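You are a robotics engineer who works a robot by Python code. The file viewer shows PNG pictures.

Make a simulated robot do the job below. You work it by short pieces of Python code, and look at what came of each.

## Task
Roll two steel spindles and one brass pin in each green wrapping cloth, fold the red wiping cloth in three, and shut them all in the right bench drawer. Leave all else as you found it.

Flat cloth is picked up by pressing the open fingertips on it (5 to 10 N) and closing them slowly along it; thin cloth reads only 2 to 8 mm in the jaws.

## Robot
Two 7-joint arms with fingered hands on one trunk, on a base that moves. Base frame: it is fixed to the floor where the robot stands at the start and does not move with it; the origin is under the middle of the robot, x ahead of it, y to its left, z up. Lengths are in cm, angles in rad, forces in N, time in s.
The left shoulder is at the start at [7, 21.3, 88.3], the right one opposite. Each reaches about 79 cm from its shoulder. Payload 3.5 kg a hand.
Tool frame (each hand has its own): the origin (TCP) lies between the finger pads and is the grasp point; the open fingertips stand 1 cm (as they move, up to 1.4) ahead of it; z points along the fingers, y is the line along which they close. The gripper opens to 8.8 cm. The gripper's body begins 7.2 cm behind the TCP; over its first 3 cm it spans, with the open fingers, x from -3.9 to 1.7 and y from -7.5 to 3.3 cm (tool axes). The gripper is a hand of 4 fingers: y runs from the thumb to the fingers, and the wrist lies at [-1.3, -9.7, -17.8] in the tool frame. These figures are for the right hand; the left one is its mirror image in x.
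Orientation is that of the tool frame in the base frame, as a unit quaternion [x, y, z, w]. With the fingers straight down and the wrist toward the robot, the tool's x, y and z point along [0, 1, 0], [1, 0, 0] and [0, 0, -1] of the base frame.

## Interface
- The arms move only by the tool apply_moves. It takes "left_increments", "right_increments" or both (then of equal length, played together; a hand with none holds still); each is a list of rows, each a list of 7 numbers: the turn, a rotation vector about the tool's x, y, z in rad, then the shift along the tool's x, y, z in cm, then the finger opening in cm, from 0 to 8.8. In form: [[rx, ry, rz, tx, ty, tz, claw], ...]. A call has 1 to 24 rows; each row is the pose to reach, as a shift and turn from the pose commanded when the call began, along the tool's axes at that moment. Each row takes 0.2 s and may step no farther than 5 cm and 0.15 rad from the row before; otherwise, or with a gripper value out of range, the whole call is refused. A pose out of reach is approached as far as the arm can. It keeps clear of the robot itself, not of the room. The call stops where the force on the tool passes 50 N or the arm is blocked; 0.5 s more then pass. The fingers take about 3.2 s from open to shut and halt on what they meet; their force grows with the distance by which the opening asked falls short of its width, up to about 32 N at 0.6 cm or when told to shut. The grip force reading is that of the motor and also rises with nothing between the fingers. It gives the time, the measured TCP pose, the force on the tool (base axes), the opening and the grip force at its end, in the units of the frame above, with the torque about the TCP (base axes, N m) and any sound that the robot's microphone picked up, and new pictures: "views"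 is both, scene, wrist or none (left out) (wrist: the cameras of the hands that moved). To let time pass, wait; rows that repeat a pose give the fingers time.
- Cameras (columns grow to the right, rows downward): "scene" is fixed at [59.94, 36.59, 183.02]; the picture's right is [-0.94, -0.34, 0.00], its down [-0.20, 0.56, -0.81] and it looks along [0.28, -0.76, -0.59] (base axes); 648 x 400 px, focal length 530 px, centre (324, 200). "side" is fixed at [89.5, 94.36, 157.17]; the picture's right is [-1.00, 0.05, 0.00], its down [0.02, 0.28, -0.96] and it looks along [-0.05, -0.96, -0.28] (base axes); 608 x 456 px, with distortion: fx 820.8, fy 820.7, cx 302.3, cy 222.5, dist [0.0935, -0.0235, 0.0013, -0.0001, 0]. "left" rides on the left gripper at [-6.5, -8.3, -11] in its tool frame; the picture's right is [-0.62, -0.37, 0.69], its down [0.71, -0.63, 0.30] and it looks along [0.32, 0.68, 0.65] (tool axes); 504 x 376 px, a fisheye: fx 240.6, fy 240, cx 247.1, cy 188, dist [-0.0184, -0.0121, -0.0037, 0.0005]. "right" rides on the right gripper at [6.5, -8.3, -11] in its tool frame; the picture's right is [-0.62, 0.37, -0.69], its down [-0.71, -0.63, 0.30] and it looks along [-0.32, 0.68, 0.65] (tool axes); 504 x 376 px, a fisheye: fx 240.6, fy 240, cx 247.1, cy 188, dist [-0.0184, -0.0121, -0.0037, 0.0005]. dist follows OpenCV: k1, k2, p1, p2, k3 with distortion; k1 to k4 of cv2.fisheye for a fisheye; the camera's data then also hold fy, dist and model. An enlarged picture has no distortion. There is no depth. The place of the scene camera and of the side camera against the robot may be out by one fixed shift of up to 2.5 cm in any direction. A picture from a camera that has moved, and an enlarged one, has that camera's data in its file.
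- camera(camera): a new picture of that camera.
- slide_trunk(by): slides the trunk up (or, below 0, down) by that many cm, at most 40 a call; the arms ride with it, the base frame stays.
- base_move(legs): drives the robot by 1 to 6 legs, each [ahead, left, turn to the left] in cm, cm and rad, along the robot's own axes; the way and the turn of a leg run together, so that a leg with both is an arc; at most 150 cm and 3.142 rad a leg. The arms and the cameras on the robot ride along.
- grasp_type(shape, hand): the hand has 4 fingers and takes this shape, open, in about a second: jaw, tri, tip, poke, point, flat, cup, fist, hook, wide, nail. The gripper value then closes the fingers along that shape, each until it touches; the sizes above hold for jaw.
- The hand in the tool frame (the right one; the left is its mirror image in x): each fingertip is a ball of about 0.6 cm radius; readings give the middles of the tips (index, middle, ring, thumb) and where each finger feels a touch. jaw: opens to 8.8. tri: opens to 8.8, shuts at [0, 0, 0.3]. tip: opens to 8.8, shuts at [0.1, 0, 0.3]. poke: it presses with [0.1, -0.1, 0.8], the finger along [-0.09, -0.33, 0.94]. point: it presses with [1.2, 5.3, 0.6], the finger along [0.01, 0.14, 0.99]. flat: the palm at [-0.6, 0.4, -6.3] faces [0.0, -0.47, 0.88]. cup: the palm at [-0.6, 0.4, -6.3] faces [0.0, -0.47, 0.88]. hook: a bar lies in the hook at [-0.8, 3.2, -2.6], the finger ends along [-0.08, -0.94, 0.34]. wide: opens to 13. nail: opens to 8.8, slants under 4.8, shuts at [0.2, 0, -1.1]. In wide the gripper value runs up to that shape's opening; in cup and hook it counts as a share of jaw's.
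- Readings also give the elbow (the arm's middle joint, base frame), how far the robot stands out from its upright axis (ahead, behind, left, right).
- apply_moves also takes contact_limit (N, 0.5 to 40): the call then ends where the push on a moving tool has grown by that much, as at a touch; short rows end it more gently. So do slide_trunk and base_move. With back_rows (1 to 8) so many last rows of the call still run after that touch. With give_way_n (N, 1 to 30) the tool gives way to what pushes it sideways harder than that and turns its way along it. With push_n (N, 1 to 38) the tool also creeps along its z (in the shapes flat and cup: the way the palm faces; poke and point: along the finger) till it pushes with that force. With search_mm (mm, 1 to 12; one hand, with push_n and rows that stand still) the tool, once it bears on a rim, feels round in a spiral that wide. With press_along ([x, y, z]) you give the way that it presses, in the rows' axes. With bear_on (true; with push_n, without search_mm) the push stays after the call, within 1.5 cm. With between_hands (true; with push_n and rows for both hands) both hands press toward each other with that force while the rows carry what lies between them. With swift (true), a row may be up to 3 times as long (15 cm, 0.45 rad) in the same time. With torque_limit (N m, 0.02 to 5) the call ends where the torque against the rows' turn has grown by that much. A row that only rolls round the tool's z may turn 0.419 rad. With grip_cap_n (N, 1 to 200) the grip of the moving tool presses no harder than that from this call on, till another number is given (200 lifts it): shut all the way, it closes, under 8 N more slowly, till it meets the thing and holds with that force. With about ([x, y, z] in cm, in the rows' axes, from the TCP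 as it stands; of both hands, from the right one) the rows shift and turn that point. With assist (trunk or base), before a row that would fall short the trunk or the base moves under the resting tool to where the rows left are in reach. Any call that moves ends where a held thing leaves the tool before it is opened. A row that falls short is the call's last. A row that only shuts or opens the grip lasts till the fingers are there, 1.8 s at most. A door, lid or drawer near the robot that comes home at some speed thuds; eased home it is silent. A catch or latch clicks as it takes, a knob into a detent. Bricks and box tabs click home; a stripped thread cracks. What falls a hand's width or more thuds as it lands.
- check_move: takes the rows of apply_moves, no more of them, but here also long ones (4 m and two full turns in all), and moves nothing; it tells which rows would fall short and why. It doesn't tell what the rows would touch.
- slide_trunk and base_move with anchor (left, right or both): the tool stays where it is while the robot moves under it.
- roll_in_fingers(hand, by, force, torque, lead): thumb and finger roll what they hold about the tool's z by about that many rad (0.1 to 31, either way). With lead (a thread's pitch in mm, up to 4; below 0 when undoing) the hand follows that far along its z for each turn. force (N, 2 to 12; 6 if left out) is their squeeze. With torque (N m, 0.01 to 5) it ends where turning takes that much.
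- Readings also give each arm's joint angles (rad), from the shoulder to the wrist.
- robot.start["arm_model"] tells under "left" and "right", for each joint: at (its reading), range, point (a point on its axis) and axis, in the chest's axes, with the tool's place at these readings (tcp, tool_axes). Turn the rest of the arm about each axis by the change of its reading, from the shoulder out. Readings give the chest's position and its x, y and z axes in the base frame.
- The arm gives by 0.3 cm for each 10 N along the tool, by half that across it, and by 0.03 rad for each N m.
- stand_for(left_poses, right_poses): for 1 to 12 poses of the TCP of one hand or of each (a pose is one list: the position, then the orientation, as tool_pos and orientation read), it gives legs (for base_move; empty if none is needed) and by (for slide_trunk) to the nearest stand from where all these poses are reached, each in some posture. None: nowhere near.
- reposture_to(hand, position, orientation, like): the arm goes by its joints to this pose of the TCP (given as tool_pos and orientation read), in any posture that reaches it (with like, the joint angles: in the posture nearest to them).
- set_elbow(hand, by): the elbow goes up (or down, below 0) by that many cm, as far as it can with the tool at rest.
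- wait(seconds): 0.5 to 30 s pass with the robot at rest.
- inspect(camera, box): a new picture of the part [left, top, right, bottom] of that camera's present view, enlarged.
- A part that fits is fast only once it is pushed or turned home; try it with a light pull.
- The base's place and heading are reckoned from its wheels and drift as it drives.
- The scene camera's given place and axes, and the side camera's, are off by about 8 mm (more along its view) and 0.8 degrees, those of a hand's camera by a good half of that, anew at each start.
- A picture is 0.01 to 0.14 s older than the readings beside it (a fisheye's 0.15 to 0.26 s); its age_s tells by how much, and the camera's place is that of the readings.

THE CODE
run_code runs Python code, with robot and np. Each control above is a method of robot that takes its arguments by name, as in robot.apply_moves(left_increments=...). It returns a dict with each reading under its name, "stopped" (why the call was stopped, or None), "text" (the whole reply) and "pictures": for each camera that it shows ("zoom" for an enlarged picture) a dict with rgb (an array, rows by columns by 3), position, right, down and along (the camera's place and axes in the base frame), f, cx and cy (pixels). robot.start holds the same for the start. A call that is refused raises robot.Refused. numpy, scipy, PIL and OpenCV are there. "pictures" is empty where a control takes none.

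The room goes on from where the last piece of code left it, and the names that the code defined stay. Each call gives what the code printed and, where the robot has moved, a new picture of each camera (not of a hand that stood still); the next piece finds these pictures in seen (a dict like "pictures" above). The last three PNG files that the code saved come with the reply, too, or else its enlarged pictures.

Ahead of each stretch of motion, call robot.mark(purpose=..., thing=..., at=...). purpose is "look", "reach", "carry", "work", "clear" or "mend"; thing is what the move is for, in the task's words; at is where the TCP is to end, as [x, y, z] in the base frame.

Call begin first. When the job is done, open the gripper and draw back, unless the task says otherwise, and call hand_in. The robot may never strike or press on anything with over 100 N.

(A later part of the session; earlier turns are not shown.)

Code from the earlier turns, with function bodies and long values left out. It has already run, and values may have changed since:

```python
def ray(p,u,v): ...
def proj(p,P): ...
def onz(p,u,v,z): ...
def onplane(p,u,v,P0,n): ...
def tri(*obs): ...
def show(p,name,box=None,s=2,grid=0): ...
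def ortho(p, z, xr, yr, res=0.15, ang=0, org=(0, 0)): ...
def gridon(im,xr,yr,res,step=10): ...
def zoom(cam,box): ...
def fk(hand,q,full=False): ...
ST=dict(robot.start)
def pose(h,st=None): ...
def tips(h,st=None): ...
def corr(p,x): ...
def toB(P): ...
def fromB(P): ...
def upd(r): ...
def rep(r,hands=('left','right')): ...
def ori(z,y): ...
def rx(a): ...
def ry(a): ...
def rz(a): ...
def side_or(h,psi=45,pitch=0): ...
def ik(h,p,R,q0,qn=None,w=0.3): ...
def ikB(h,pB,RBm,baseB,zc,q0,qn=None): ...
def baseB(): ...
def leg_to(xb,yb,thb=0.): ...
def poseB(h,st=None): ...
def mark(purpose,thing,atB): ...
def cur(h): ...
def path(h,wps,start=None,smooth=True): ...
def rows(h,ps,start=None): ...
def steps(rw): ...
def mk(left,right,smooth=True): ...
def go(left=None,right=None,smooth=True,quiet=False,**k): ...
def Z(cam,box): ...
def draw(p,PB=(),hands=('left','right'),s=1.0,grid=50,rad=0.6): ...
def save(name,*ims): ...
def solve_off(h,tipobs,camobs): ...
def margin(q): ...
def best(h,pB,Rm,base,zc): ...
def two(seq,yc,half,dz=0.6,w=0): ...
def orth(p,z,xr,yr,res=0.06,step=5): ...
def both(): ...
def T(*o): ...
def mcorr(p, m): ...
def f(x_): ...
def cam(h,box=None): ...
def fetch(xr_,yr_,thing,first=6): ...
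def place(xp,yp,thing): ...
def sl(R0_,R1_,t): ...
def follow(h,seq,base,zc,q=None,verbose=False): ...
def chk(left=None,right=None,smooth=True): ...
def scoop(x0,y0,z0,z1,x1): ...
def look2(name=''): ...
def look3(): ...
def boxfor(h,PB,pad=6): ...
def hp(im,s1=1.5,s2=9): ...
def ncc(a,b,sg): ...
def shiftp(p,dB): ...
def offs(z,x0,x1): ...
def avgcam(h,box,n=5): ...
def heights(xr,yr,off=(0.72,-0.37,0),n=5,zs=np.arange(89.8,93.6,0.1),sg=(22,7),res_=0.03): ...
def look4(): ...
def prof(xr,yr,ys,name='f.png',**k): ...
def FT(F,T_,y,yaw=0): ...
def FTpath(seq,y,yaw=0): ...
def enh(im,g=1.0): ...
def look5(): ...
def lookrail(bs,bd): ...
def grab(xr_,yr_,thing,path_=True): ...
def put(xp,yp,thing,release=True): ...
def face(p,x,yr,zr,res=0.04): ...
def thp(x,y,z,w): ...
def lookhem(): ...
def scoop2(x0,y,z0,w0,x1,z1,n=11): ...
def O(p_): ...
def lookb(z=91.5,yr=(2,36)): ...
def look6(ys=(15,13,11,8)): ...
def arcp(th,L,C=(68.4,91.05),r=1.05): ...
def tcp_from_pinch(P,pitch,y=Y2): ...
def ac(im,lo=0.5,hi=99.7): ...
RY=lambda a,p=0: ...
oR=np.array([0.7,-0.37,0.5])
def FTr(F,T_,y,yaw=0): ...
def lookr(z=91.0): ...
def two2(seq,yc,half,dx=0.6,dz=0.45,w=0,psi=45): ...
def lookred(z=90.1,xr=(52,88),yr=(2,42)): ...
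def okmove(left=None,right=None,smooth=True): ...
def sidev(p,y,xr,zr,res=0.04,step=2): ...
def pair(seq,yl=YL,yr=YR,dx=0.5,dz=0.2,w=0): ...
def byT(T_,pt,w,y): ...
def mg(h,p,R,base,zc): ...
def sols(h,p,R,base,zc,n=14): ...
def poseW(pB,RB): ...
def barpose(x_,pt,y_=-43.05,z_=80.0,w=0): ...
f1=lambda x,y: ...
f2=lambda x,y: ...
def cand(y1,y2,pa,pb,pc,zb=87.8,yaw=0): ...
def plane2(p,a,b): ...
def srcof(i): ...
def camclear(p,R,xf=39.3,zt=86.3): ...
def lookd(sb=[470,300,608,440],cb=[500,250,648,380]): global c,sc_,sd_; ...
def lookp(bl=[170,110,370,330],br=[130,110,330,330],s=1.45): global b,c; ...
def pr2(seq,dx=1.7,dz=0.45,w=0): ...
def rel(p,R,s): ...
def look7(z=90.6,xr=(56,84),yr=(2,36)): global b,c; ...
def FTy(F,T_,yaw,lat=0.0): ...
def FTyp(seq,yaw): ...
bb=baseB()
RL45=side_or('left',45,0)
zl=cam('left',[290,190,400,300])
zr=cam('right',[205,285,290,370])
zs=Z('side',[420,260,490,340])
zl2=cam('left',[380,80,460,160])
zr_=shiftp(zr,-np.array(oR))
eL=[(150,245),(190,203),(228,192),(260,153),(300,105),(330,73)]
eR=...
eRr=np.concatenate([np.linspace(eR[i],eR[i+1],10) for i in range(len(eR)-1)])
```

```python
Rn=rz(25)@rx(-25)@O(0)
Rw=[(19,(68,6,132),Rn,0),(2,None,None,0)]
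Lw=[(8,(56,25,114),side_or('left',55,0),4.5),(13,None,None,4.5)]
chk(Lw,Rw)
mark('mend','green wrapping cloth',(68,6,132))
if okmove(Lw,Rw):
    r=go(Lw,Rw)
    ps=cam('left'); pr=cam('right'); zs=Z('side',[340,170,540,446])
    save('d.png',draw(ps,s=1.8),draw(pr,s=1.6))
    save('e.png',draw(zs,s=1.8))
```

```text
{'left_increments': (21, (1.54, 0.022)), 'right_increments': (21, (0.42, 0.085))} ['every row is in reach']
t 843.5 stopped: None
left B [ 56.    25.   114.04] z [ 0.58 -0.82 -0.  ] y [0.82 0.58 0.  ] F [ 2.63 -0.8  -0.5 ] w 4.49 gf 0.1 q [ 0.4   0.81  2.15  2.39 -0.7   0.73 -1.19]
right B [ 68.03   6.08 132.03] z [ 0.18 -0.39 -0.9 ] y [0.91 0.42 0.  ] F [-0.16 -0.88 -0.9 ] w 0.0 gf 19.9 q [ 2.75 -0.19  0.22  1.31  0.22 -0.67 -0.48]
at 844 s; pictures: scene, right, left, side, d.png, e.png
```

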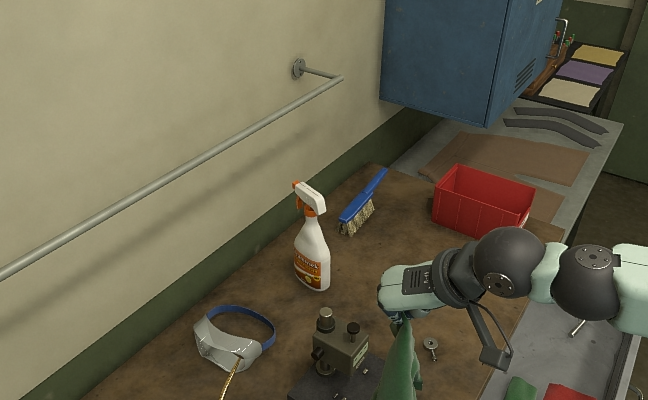

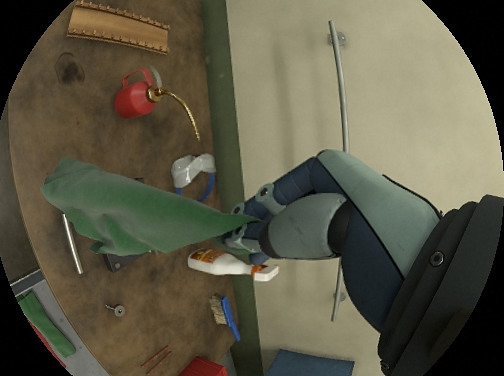

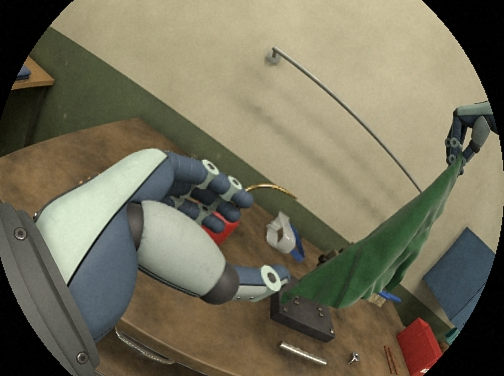

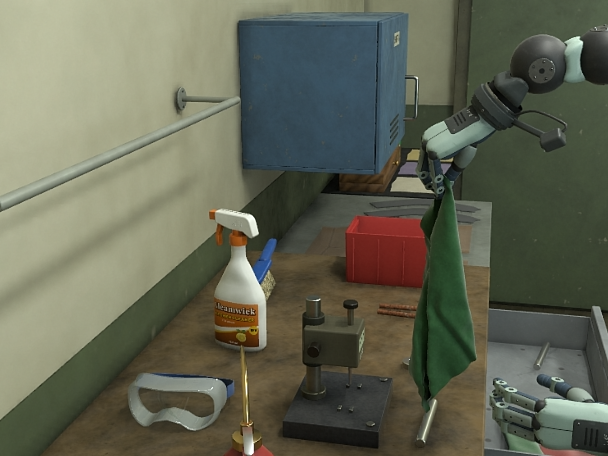

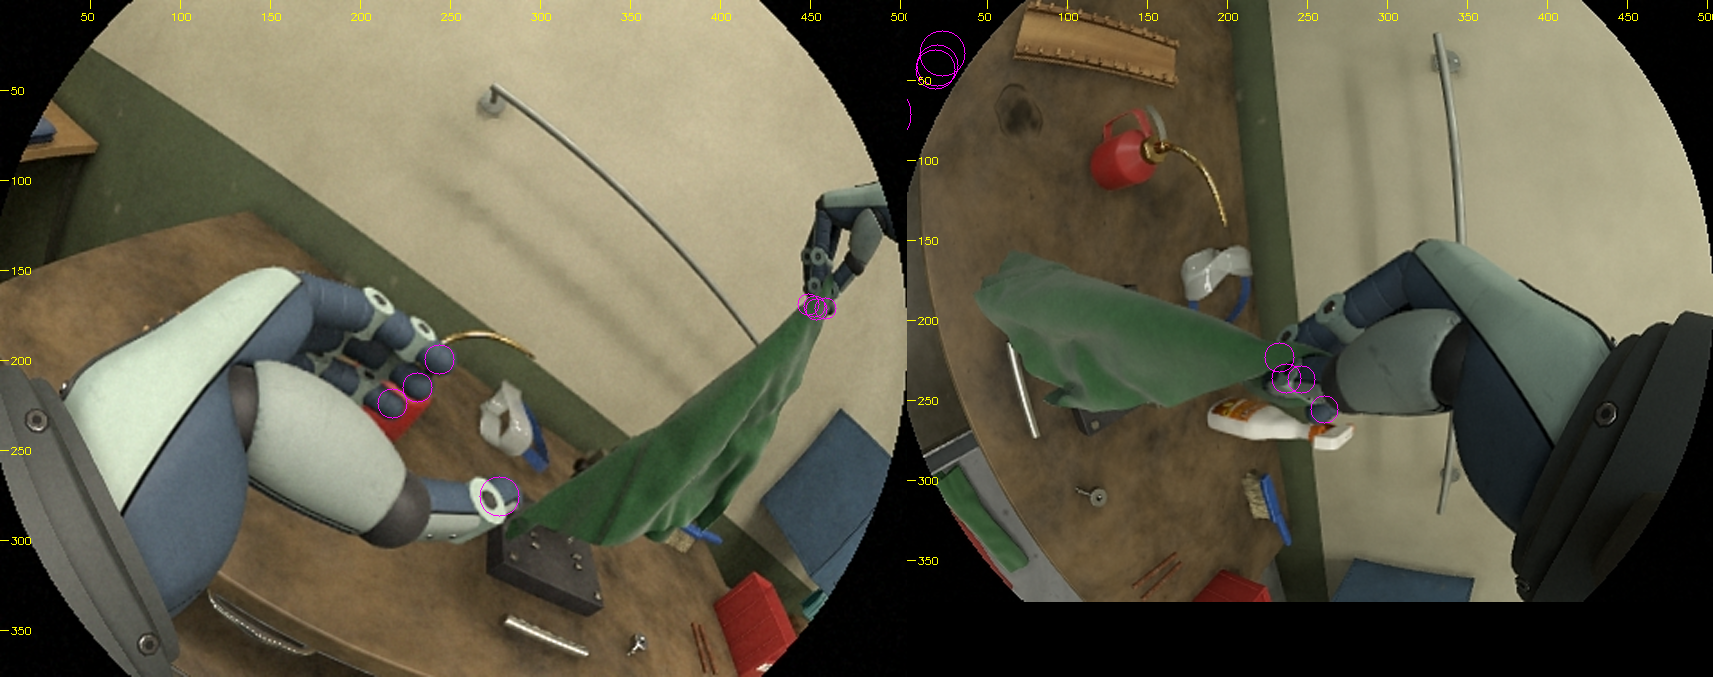

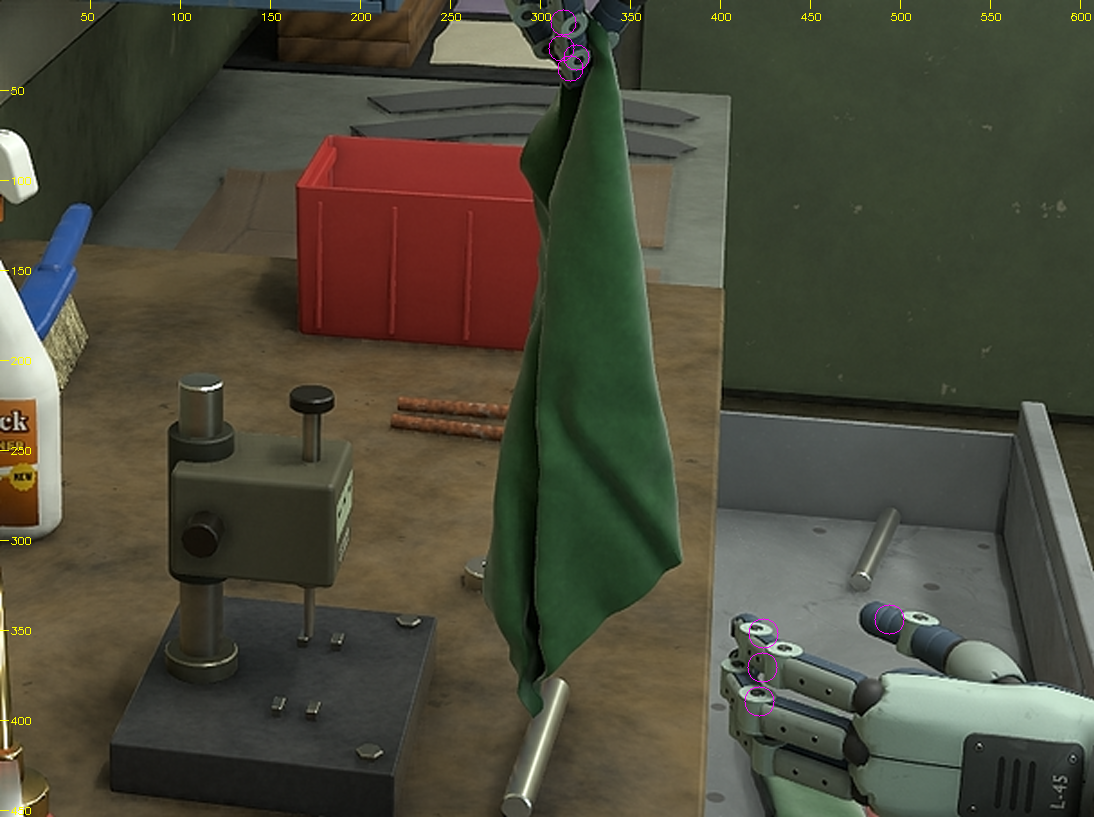

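```python
zl=cam('left',[350,210,450,310]); zr=cam('right',[60,170,190,300]); zc=Z('scene',[360,310,450,400])
save('d.png',ac(draw(zl,s=1.7,hands=())),ac(draw(zr,s=1.7,hands=())))
zr2=cam('right',[170,170,290,290]); zl2=cam('left',[410,130,490,210])
save('e.png',ac(draw(zr2,s=1.6,hands=())),ac(draw(zl2,s=1.6,hands=())))
save('f.png',ac(draw(zc,s=1.6,hands=())))
```

```text
at 844 s; pictures: d.png, e.png, f.png
```

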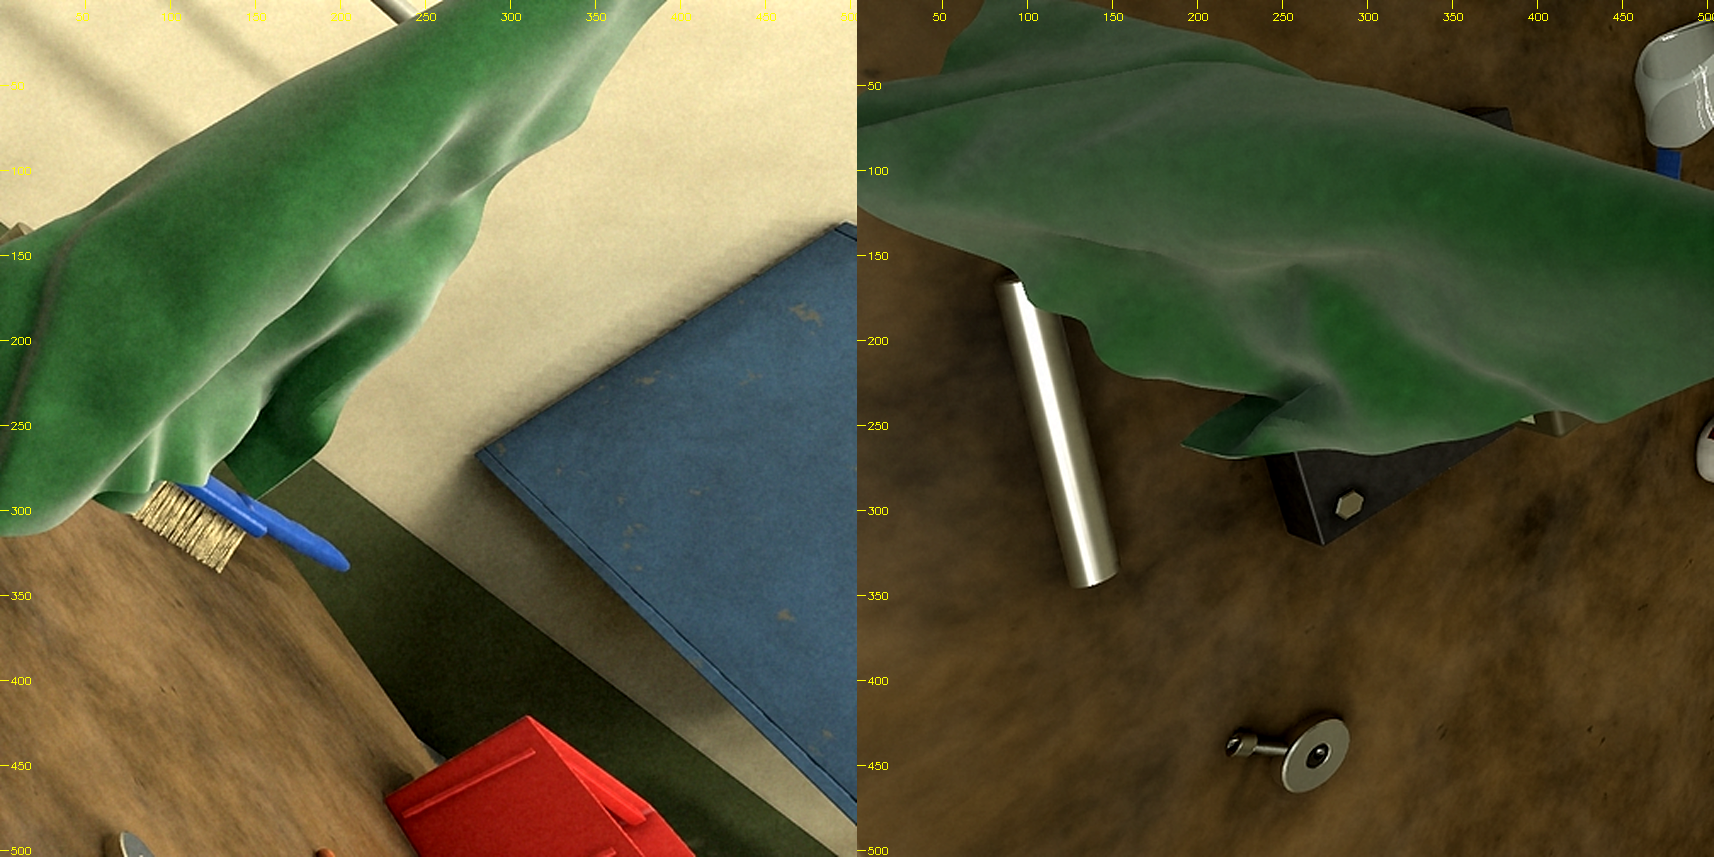

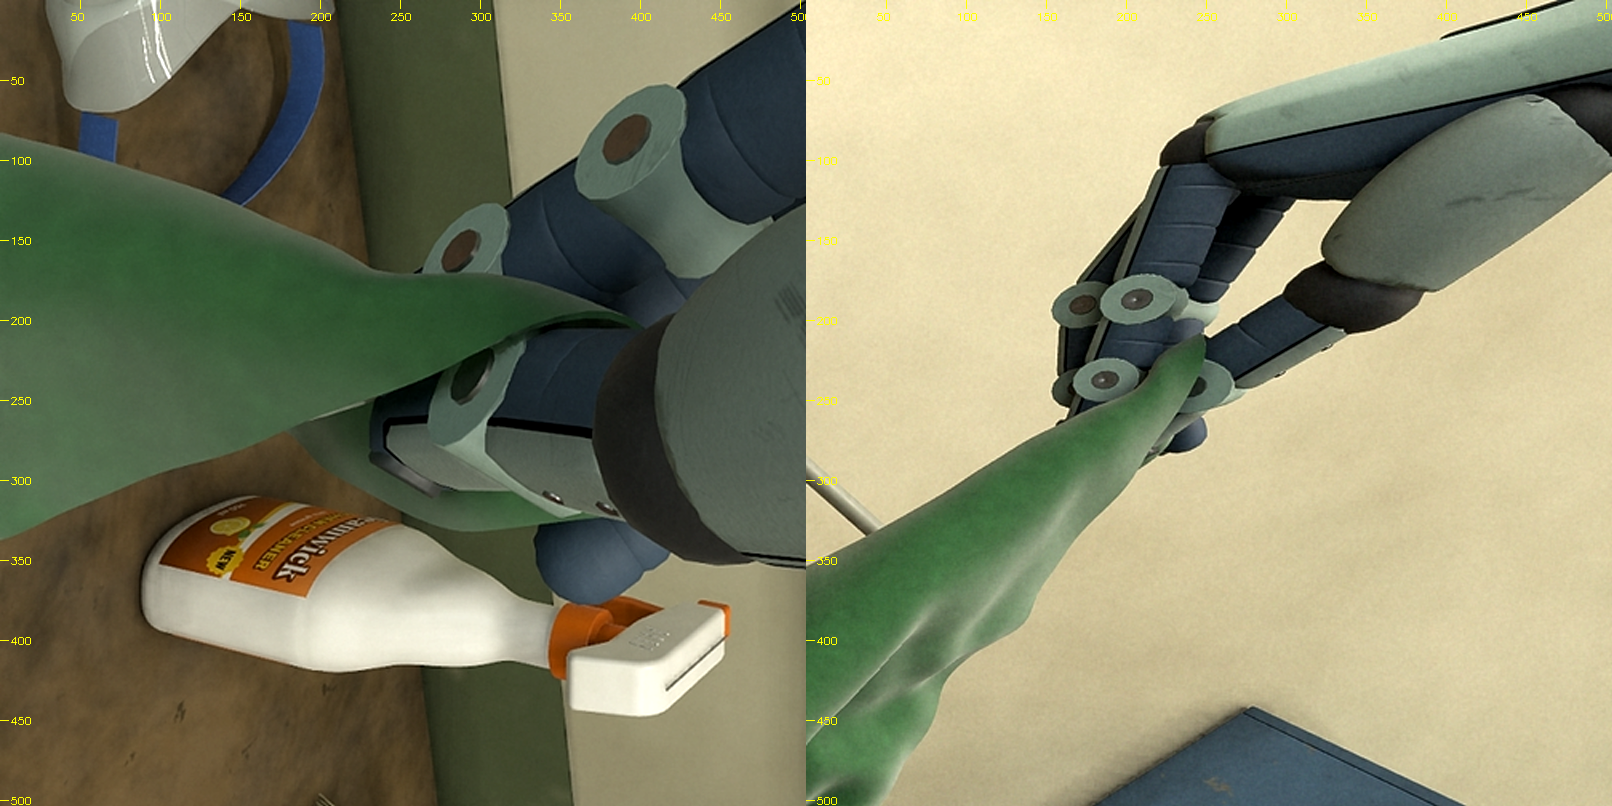

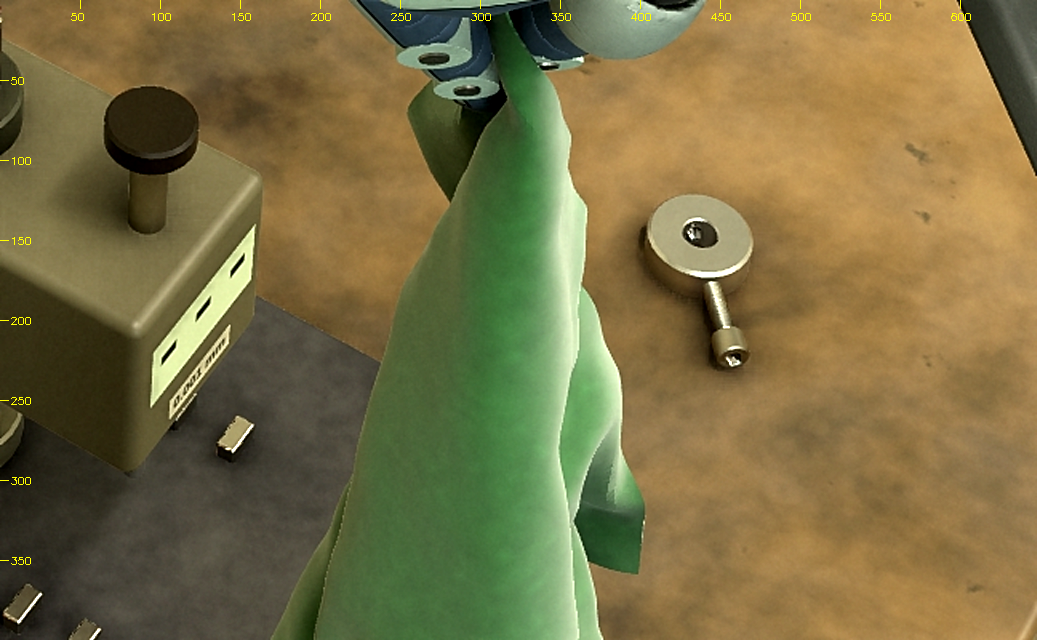

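```python
zr_=shiftp(zr,-np.array(oR))
print('tip',T((zl,151,293),(zr_,191,262)),T((zl,151,293),(zc,398,358)),T((zr_,191,262),(zc,398,358)))
print('edge up',T((zl,193,258),(zr_,224,269)),T((zl,193,258),(zc,402,320)))
print('bottom edge',T((zl,133,269),(zr_,228,233)),T((zl,133,269),(zc,362,349)),T((zr_,228,233),(zc,362,349)))
print('edge up2',T((zl,246,190),(zr_,310,267)),T((zl,246,190),(zc,388,240)))
```

```text
tip (array([ 64.14,   2.57, 114.11]), [0.13, 0.13]) (array([ 64.66,   1.72, 113.91]), [0.02, 0.02]) (array([ 64.04,   3.03, 115.48]), [0.3, 0.3])
edge up (array([ 64.13,   2.85, 116.64]), [0.06, 0.06]) (array([ 64.63,   2.14, 116.53]), [0.01, 0.01])
bottom edge (array([ 65.41,   2.99, 114.17]), [0.28, 0.28]) (array([ 65.8 ,   2.15, 113.97]), [0.05, 0.05]) (array([ 65.17,   3.63, 115.82]), [0.24, 0.24])
edge up2 (array([ 65.04,   3.18, 120.36]), [0.01, 0.01]) (array([ 65.55,   2.45, 120.37]), [0.07, 0.07])
at 844 s; pictures: none, as the robot has not moved
```

```python
rel=np.array([64.4,2.2,114.0])-np.array([68.03,6.08,132.03])
res=[]
for Y in (-5,-15,-25):
  for roll in (-15,0):
    for P in [(68,4,131),(68,8,131),(70,6,131),(70,10,131),(66,8,131)]:
        Rm=rz(Y)@rx(roll)@O(-8)
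        q,e,J=ikB('right',P,Rm,bb,125.15,ST['right_joint angles'])
        psi=25-Y+5
        v=np.array(P)+rz(Y-25)@rel; Rl=side_or('left',psi,0); pl_=v+2*Rl[:,2]+np.array([0,0,2])
        q2,e2,J=ikB('left',pl_,Rl,bb,125.15,ST['left_joint angles'])
        print(Y,roll,P,'R',np.round(q,2),round(e,2),round(margin(q),2),'| L',np.round(pl_,1),np.round(q2,2),round(e2,2),round(margin(q2),2))
```

```text
-5 -15 (68, 4, 131) R [ 2.72 -0.22  0.23  1.33  0.46 -0.62 -0.09] 0.0 0.18 | L [ 64.6   1.3 115. ] [ 1.48 -0.22  1.05  1.34 -0.96  1.63 -0.45] 0.0 0.19
-5 -15 (68, 8, 131) R [ 2.69 -0.3   0.26  1.25  0.5  -0.67 -0.05] 0.0 0.1 | L [ 64.6   5.3 115. ] [ 0.65 -0.31  2.01  1.43 -1.31  0.57 -1.81] 0.0 0.1
-5 -15 (70, 6, 131) R [ 2.63 -0.27  0.22  1.18  0.48 -0.68 -0.1 ] 0.0 0.13 | L [ 66.6   3.3 115. ] [ 0.73 -0.35  1.99  1.25 -1.26  0.6  -1.67] 0.0 0.05
-5 -15 (70, 10, 131) R [ 2.59 -0.36  0.23  1.08  0.51 -0.75 -0.06] 0.0 0.04 | L [ 66.6   7.3 115. ] [ 0.69 -0.23  2.02  1.44 -1.26  0.63 -1.74] 0.0 0.17
-5 -15 (66, 8, 131) R [ 2.77 -0.29  0.3   1.36  0.49 -0.64 -0.03] 0.0 0.11 | L [ 62.6   5.3 115. ] [ 1.62 -0.08  1.    1.64 -0.66  1.75 -0.08] 0.0 0.26
-5 0 (68, 4, 131) R [ 2.74 -0.04  0.31  1.41  0.39 -0.54  0.01] 0.0 0.23 | L [ 64.6   1.3 115. ] [ 1.48 -0.22  1.05  1.34 -0.96  1.63 -0.45] 0.0 0.19
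-5 0 (68, 8, 131) R [ 2.72 -0.11  0.36  1.36  0.42 -0.57  0.07] 0.0 0.25 | L [ 64.6   5.3 115. ] [ 0.65 -0.31  2.01  1.43 -1.31  0.57 -1.81] 0.0 0.1
-5 0 (70, 6, 131) R [ 2.66 -0.09  0.32  1.28  0.41 -0.59  0.01] 0.0 0.31 | L [ 66.6   3.3 115. ] [ 0.73 -0.35  1.99  1.25 -1.26  0.6  -1.67] 0.0 0.05
-5 0 (70, 10, 131) R [ 2.63 -0.17  0.36  1.2   0.45 -0.62  0.06] 0.0 0.24 | L [ 66.6   7.3 115. ] [ 0.69 -0.23  2.02  1.44 -1.26  0.63 -1.74] 0.0 0.17
-5 0 (66, 8, 131) R [ 2.79 -0.1   0.37  1.46  0.42 -0.54  0.09] 0.0 0.18 | L [ 62.6   5.3 115. ] [ 1.62 -0.08  1.    1.64 -0.66  1.75 -0.08] 0.0 0.26
-15 -15 (68, 4, 131) R [ 2.67 -0.31  0.19  1.23  0.58 -0.72 -0.01] 0.0 0.09 | L [ 64.1   1.9 115. ] [ 0.7  -0.22  1.95  1.47 -1.13  0.68 -1.63] 0.0 0.18
-15 -15 (68, 8, 131) R [ 2.62 -0.38  0.24  1.12  0.66 -0.79 -0.01] 0.0 0.02 | L [ 64.1   5.9 115. ] [ 0.67 -0.1   1.97  1.63 -1.12  0.71 -1.66] 0.0 0.3
-15 -15 (70, 6, 131) R [ 2.57 -0.37  0.15  1.05  0.58 -0.81 -0.01] 0.0 0.03 | L [ 66.1   3.9 115. ] [ 0.74 -0.15  1.96  1.48 -1.06  0.71 -1.54] 0.0 0.25
-15 -15 (70, 10, 131) R [ 2.38 -0.38  0.44  0.69  1.13 -0.73 -0.44] 0.18 0.02 | L [ 66.1   7.9 115. ] [ 0.71 -0.02  1.99  1.63 -1.03  0.74 -1.55] 0.0 0.38
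-15 -15 (66, 8, 131) R [ 2.72 -0.38  0.26  1.25  0.61 -0.76  0.05] 0.0 0.02 | L [ 62.1   5.9 115. ] [ 0.61 -0.12  1.97  1.7  -1.18  0.68 -1.77] 0.0 0.28
-15 0 (68, 4, 131) R [ 2.73 -0.12  0.31  1.36  0.51 -0.59  0.13] 0.0 0.24 | L [ 64.1   1.9 115. ] [ 0.7  -0.22  1.95  1.47 -1.13  0.68 -1.63] 0.0 0.18
-15 0 (68, 8, 131) R [ 2.7  -0.2   0.35  1.3   0.54 -0.63  0.17] 0.0 0.21 | L [ 64.1   5.9 115. ] [ 0.67 -0.1   1.97  1.63 -1.12  0.71 -1.66] 0.0 0.3
-15 0 (70, 6, 131) R [ 2.64 -0.17  0.31  1.22  0.53 -0.64  0.12] 0.0 0.23 | L [ 66.1   3.9 115. ] [ 0.74 -0.15  1.96  1.48 -1.06  0.71 -1.54] 0.0 0.25
-15 0 (70, 10, 131) R [ 2.61 -0.26  0.33  1.13  0.57 -0.69  0.16] 0.0 0.15 | L [ 66.1   7.9 115. ] [ 0.71 -0.02  1.99  1.63 -1.03  0.74 -1.55] 0.0 0.38
-15 0 (66, 8, 131) R [ 2.77 -0.18  0.37  1.4   0.54 -0.6   0.21] 0.0 0.2 | L [ 62.1   5.9 115. ] [ 0.61 -0.12  1.97  1.7  -1.18  0.68 -1.77] 0.0 0.28
-25 -15 (68, 4, 131) R [ 2.57 -0.38  0.16  1.06  0.78 -0.85 -0.02] 0.0 0.02 | L [ 63.8   2.6 115. ] [ 0.72 -0.03  1.96  1.64 -0.84  0.74 -1.4 ] 0.0 0.37
-25 -15 (68, 8, 131) R [ 2.38 -0.38  0.49  0.67  1.34 -0.68 -0.45] 0.35 0.02 | L [ 63.8   6.6 115. ] [ 0.7   0.1   2.    1.77 -0.79  0.77 -1.38] 0.0 0.5
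-25 -15 (70, 6, 131) R [ 2.36 -0.38  0.31  0.67  1.17 -0.8  -0.38] 0.33 0.02 | L [ 65.8   4.6 115. ] [ 0.74  0.04  2.    1.64 -0.73  0.74 -1.31] 0.0 0.44
-25 -15 (70, 10, 131) R [ 2.36 -0.38  0.51  0.66  1.27 -0.65 -0.4 ] 1.21 0.02 | L [ 65.8   8.6 115. ] [ 0.72  0.16  2.04  1.76 -0.67  0.75 -1.26] 0.0 0.52
-25 -15 (66, 8, 131) R [ 2.49 -0.38  0.46  0.86  1.25 -0.74 -0.32] 0.0 0.02 | L [ 61.8   6.6 115. ] [ 0.66  0.09  1.97  1.84 -0.87  0.77 -1.48] 0.0 0.49
-25 0 (68, 4, 131) R [ 2.69 -0.2   0.29  1.29  0.63 -0.66  0.23] 0.0 0.2 | L [ 63.8   2.6 115. ] [ 0.72 -0.03  1.96  1.64 -0.84  0.74 -1.4 ] 0.0 0.37
-25 0 (68, 8, 131) R [ 2.66 -0.29  0.32  1.2   0.66 -0.72  0.26] 0.0 0.11 | L [ 63.8   6.6 115. ] [ 0.7   0.1   2.    1.77 -0.79  0.77 -1.38] 0.0 0.5
-25 0 (70, 6, 131) R [ 2.6  -0.26  0.27  1.12  0.65 -0.73  0.21] 0.0 0.14 | L [ 65.8   4.6 115. ] [ 0.74  0.04  2.    1.64 -0.73  0.74 -1.31] 0.0 0.44
-25 0 (70, 10, 131) R [ 2.55 -0.35  0.26  1.01  0.68 -0.81  0.24] 0.0 0.05 | L [ 65.8   8.6 115. ] [ 0.72  0.16  2.04  1.76 -0.67  0.75 -1.26] 0.0 0.52
-25 0 (66, 8, 131) R [ 2.74 -0.27  0.36  1.32  0.66 -0.69  0.3 ] 0.0 0.13 | L [ 61.8   6.6 115. ] [ 0.66  0.09  1.97  1.84 -0.87  0.77 -1.48] 0.0 0.49
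at 844 s; pictures: none, as the robot has not moved
```

```python
Rn=rz(-15)@rx(-7)@O(-8)
Rw=[(15,(68,8,131.5),Rn,0),(2,None,None,0)]
Lw=[(6,(55.5,22,114.5),side_or('left',52,0),4.0),(9,(57,11.5,115),RL45,4.0),(2,None,None,4.0)]
chk(Lw,Rw)
mark('reach','corner of the green wrapping cloth',(57,11.5,115))
if okmove(Lw,Rw):
    r=go(Lw,Rw)
    ps=cam('left'); pr=cam('right'); zs=Z('side',[370,200,540,400])
    save('d.png',draw(ps,s=1.8),draw(pr,s=1.6))
    save('e.png',draw(zs,s=1.8))
```

```text
{'left_increments': (17, (1.61, 0.014)), 'right_increments': (17, (0.24, 0.049))} ['every row is in reach']
t 848.7 stopped: None
left B [ 57.01  11.46 114.97] z [ 0.71 -0.71  0.  ] y [ 0.71  0.71 -0.  ] F [ 1.97 -1.41 -0.7 ] w 4.05 gf 0.0 q [ 0.38 -0.04  2.03  2.09 -1.24  0.61 -2.08]
right B [ 67.95   7.99 131.49] z [ 0.1  -0.15 -0.98] y [ 0.96 -0.25  0.14] F [-0.09 -0.76 -1.1 ] w 0.0 gf 19.9 q [ 2.69 -0.3   0.3   1.22  0.58 -0.73  0.11]
at 850 s; pictures: scene, right, left, side, d.png, e.png
```

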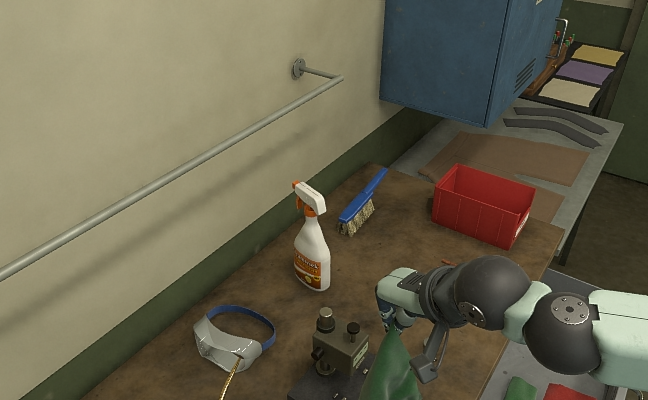

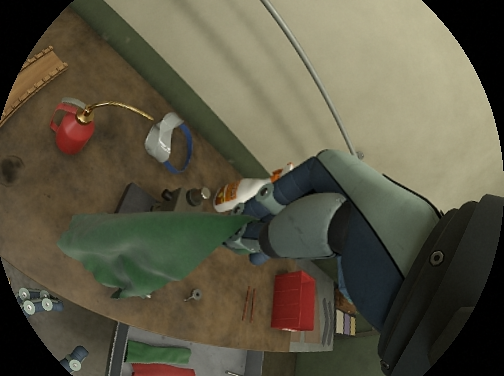

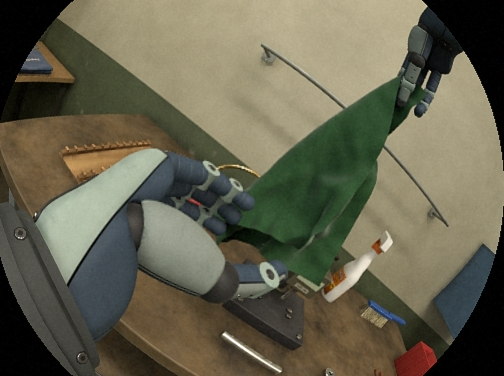

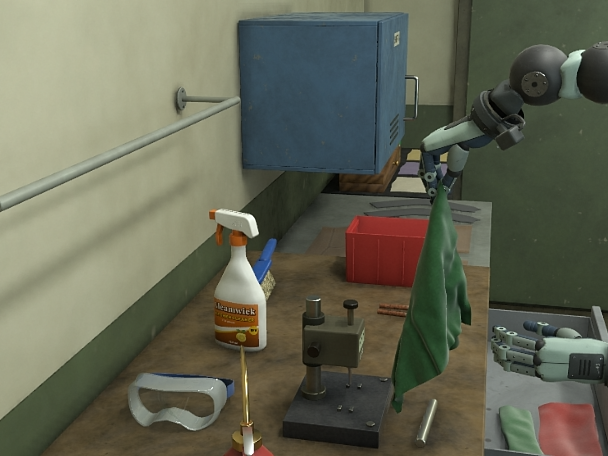

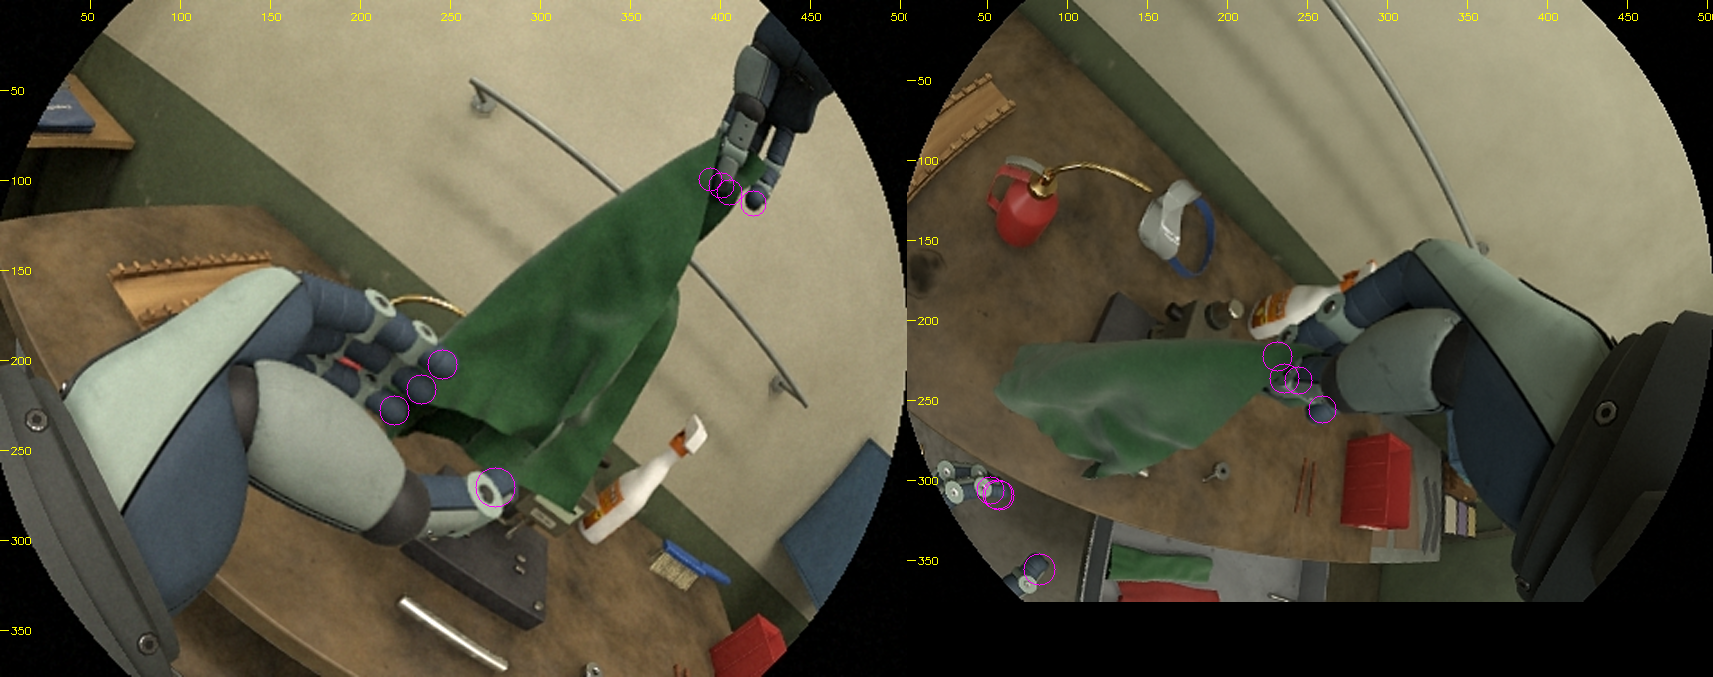

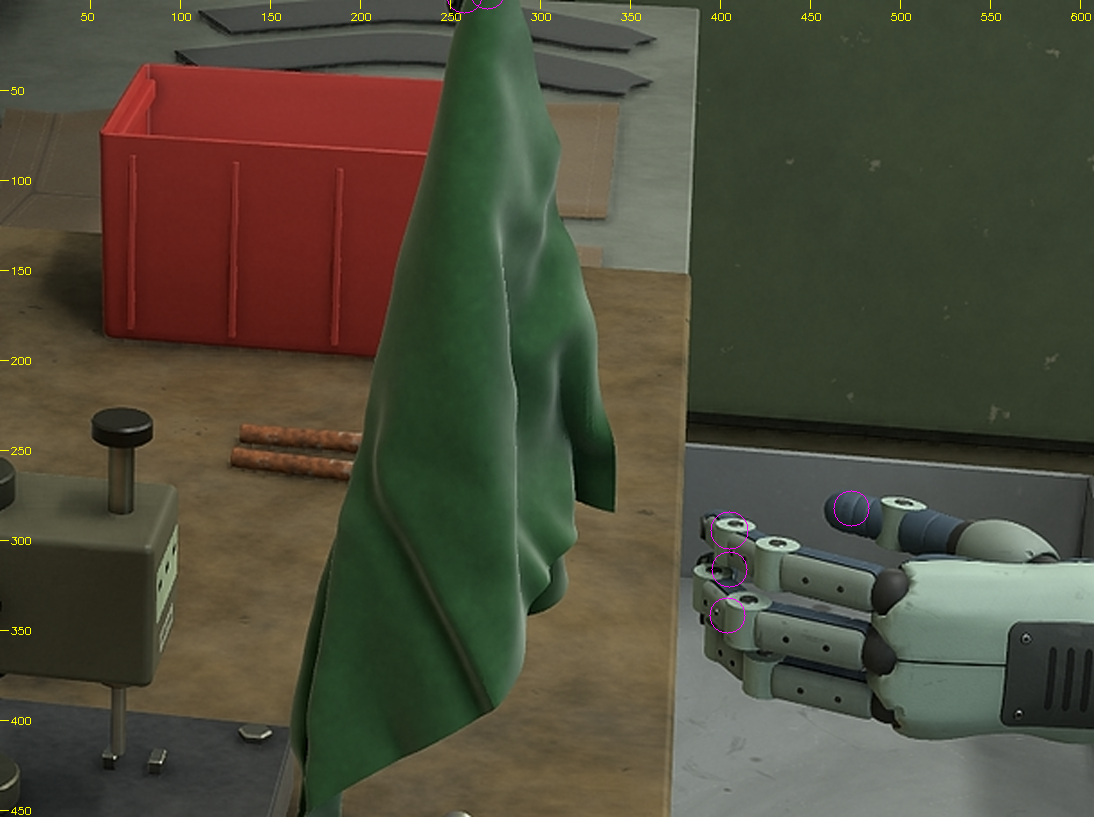

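```python
zl=cam('left',[250,190,360,300]); zr=cam('right',[80,240,160,320]); zs=Z('side',[430,270,490,360])
save('d.png',ac(draw(zl,s=1.7,hands=('left',))),ac(draw(zr,s=1.7,hands=())))
save('e.png',ac(draw(zs,s=1.6,hands=())))
```

```text
at 850 s; pictures: d.png, e.png
```

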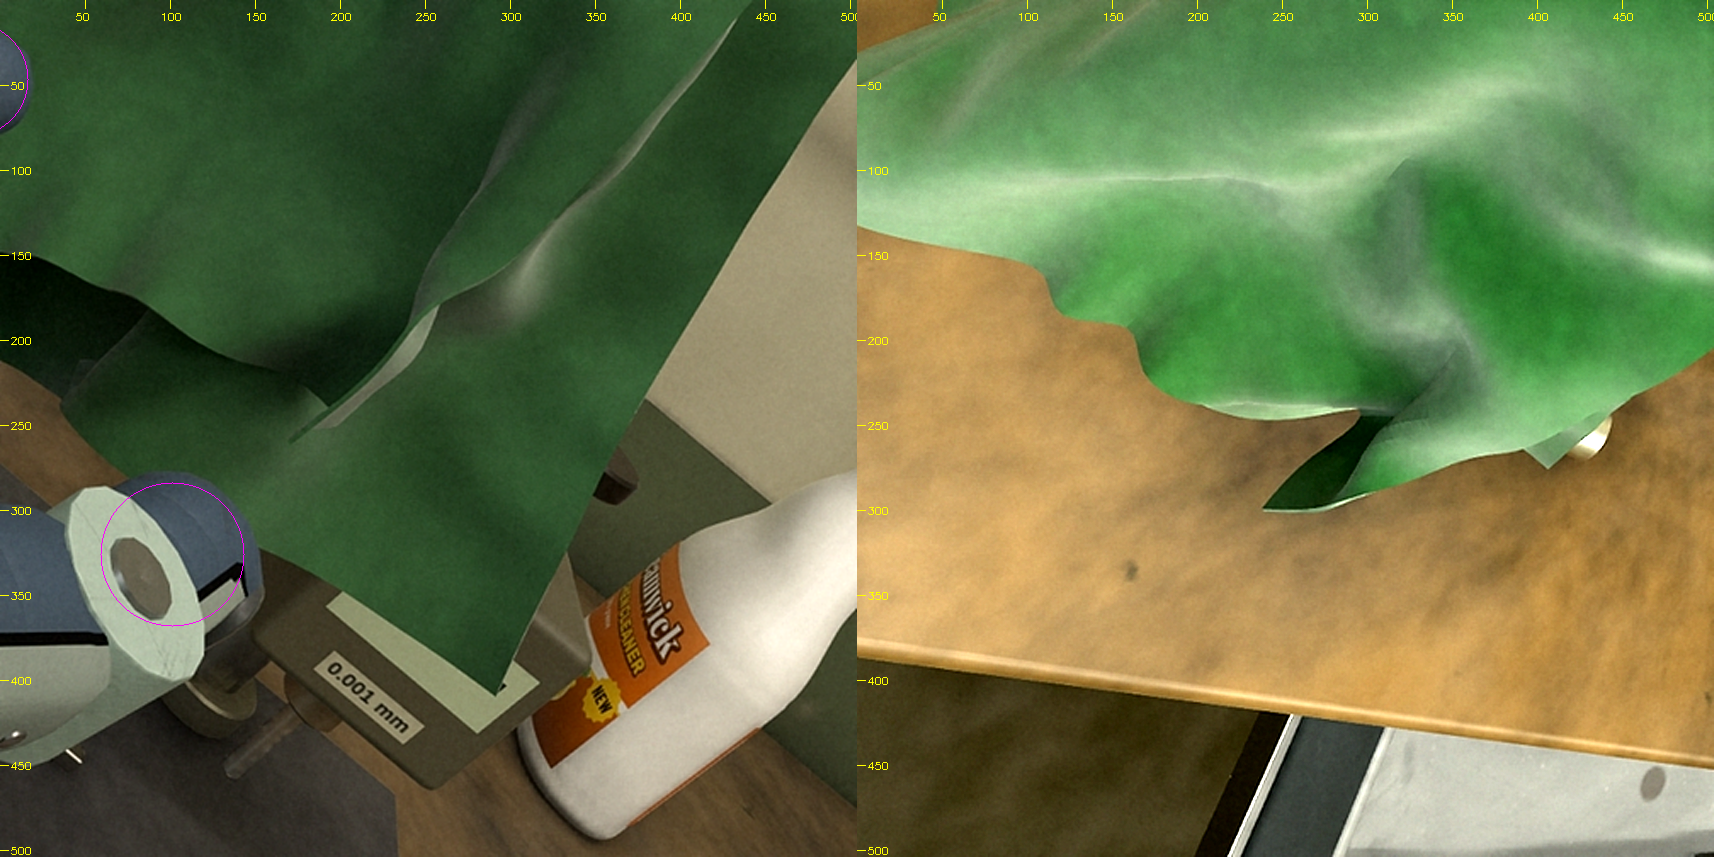

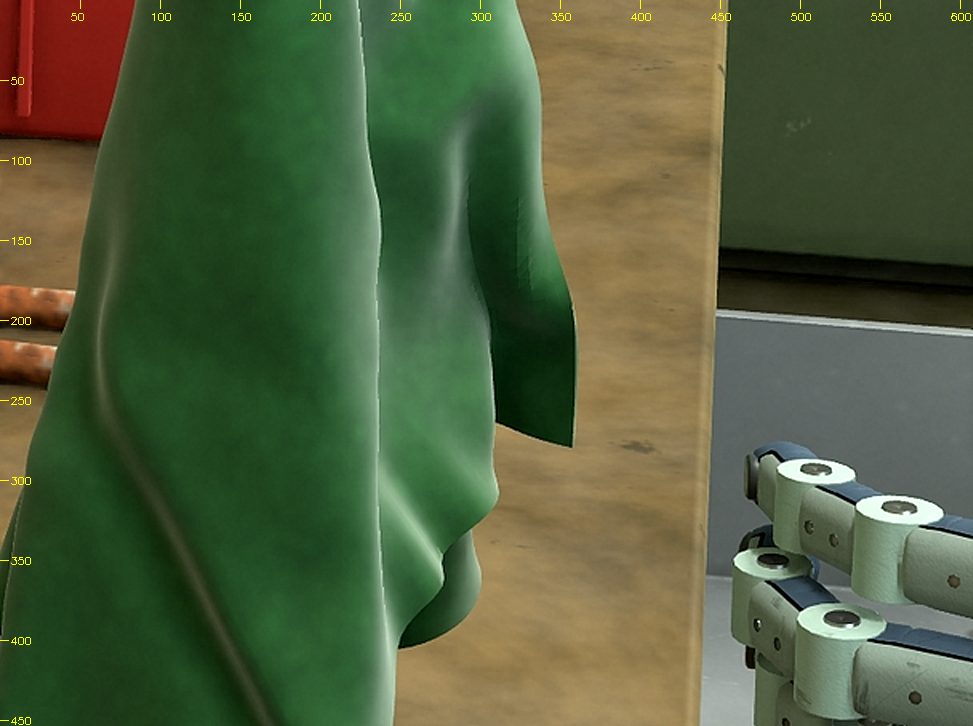

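```python
zr_=shiftp(zr,-np.array(oR))
print('A',T((zl,170,260),(zr_,239,299)),T((zl,170,260),(zs,358,278)),T((zr_,239,299),(zs,358,278)))
print('B',T((zl,291,409),(zr_,407,275)))
print('edge',T((zl,240,195),(zr_,278,299)),T((zl,240,195),(zs,359,200)))
print('edge2',T((zl,298,158),(zr_,350,272)),T((zl,298,158),(zs,342,140)))
print('valley',T((zl,193,238),(zr_,296,242)),T((zl,195,250),(zr_,296,242)),T((zl,195,250),(zs,310,263)))
print('wave',T((zl,178,227),(zr_,205,238)),T((zl,178,227),(zs,311,310)),T((zr_,170,228),(zs,311,310)))
print('B edge',T((zl,152,322),(zs,300,365)),T((zl,35,240),(zs,300,365)))
print(np.round([toB(t) for t in tips('left')],1))
```

```text
A (array([ 62.31,   7.32, 113.25]), [0.36, 0.36]) (array([ 62.88,   6.78, 113.04]), [0.06, 0.06]) (array([ 62.6 ,   7.73, 113.36]), [0.25, 0.25])
B (array([ 64.09,   2.14, 111.64]), [0.4, 0.4])
edge (array([ 62.29,   7.33, 115.42]), [0.35, 0.35]) (array([ 62.96,   6.77, 115.29]), [0.03, 0.03])
edge2 (array([ 63.08,   6.66, 116.69]), [0.2, 0.2]) (array([ 63.51,   6.3 , 116.71]), [0.06, 0.06])
valley (array([ 63.86,   6.74, 113.39]), [0.31, 0.31]) (array([ 63.88,   6.57, 113.17]), [0.38, 0.38]) (array([ 64.21,   6.09, 113.08]), [0.07, 0.07])
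wave (array([ 63.24,   8.16, 113.45]), [1.09, 1.09]) (array([ 64.21,   6.95, 112.67]), [0.64, 0.64]) (array([ 63.69,  10.08, 113.3 ]), [0.27, 0.27])
B edge (array([ 64.5 ,   5.5 , 110.26]), [0.56, 0.56]) (array([ 64.11,   8.85, 110.88]), [0.29, 0.29])
[[ 59.1  13.2 115.4]
 [ 59.   13.1 114.1]
 [ 59.   13.4 112.6]
 [ 55.3   9.4 115. ]]
at 850 s; pictures: none, as the robot has not moved
```

```python
RLg=side_or('left',34,0)
Lw=[(5,(60.8,8.7,115.3),RLg,3.2),(5,(64.3,6.6,115.3),RLg,3.2),(1,None,None,3.2)]
chk(Lw)
mark('reach','corner of the green wrapping cloth',(64.3,6.6,115.3))
if okmove(Lw):
    r=go(Lw)
    zl=cam('left',[190,160,330,300]); zr=cam('right',[70,230,170,330]); zs=Z('side',[425,270,505,370])
    save('d.png',ac(draw(zl,s=1.7,hands=('left',))),ac(draw(zr,s=1.7,hands=())))
    save('e.png',ac(draw(zs,s=1.6,hands=())))
```

```text
{'left_increments': (11, (1.08, 0.038))} ["left hand would fall short: row 5, 6, 7 (row 5: the arm would meet the robot's body; short by 0.9 cm and 0.035 rad; another posture of the arm reaches the last pose; with assist the robot looks for a place from which the rows are in reach)"]
["left hand would fall short: row 5, 6, 7 (row 5: the arm would meet the robot's body; short by 0.9 cm and 0.035 rad; another posture of the arm reaches the last pose; with assist the robot looks for a place from which the rows are in reach)"]
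at 850 s; pictures: scene, side
```

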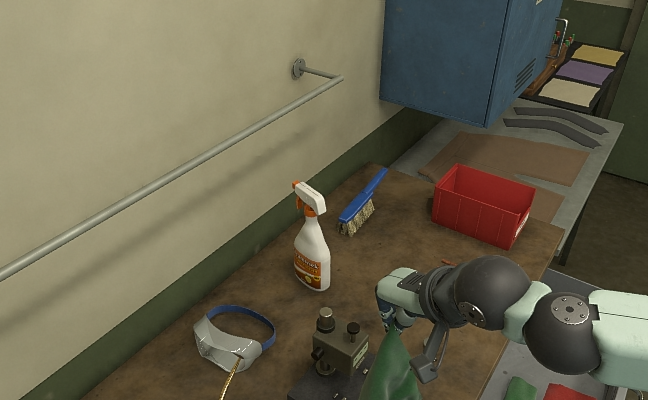

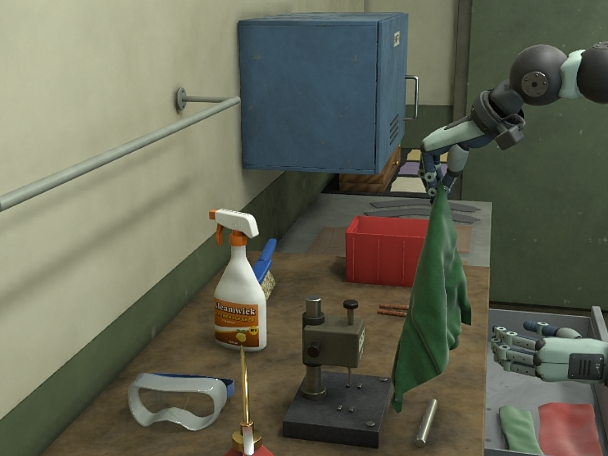

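```python
for p1,p2 in [(42,34),(45,36),(45,38),(42,40)]:
    Lw=[(5,(60.8,8.7,115.3),side_or('left',p1,0),3.2),(5,(64.3,6.6,115.3),side_or('left',p2,0),3.2),(1,None,None,3.2)]
    print(p1,p2); chk(Lw)
```

```text
42 34
{'left_increments': (11, (1.08, 0.028))} ['every row is in reach']
45 36
{'left_increments': (11, (1.08, 0.031))} ['every row is in reach']
45 38
{'left_increments': (11, (1.08, 0.024))} ['every row is in reach']
42 40
{'left_increments': (11, (1.08, 0.011))} ['every row is in reach']
at 850 s; pictures: scene, side
```

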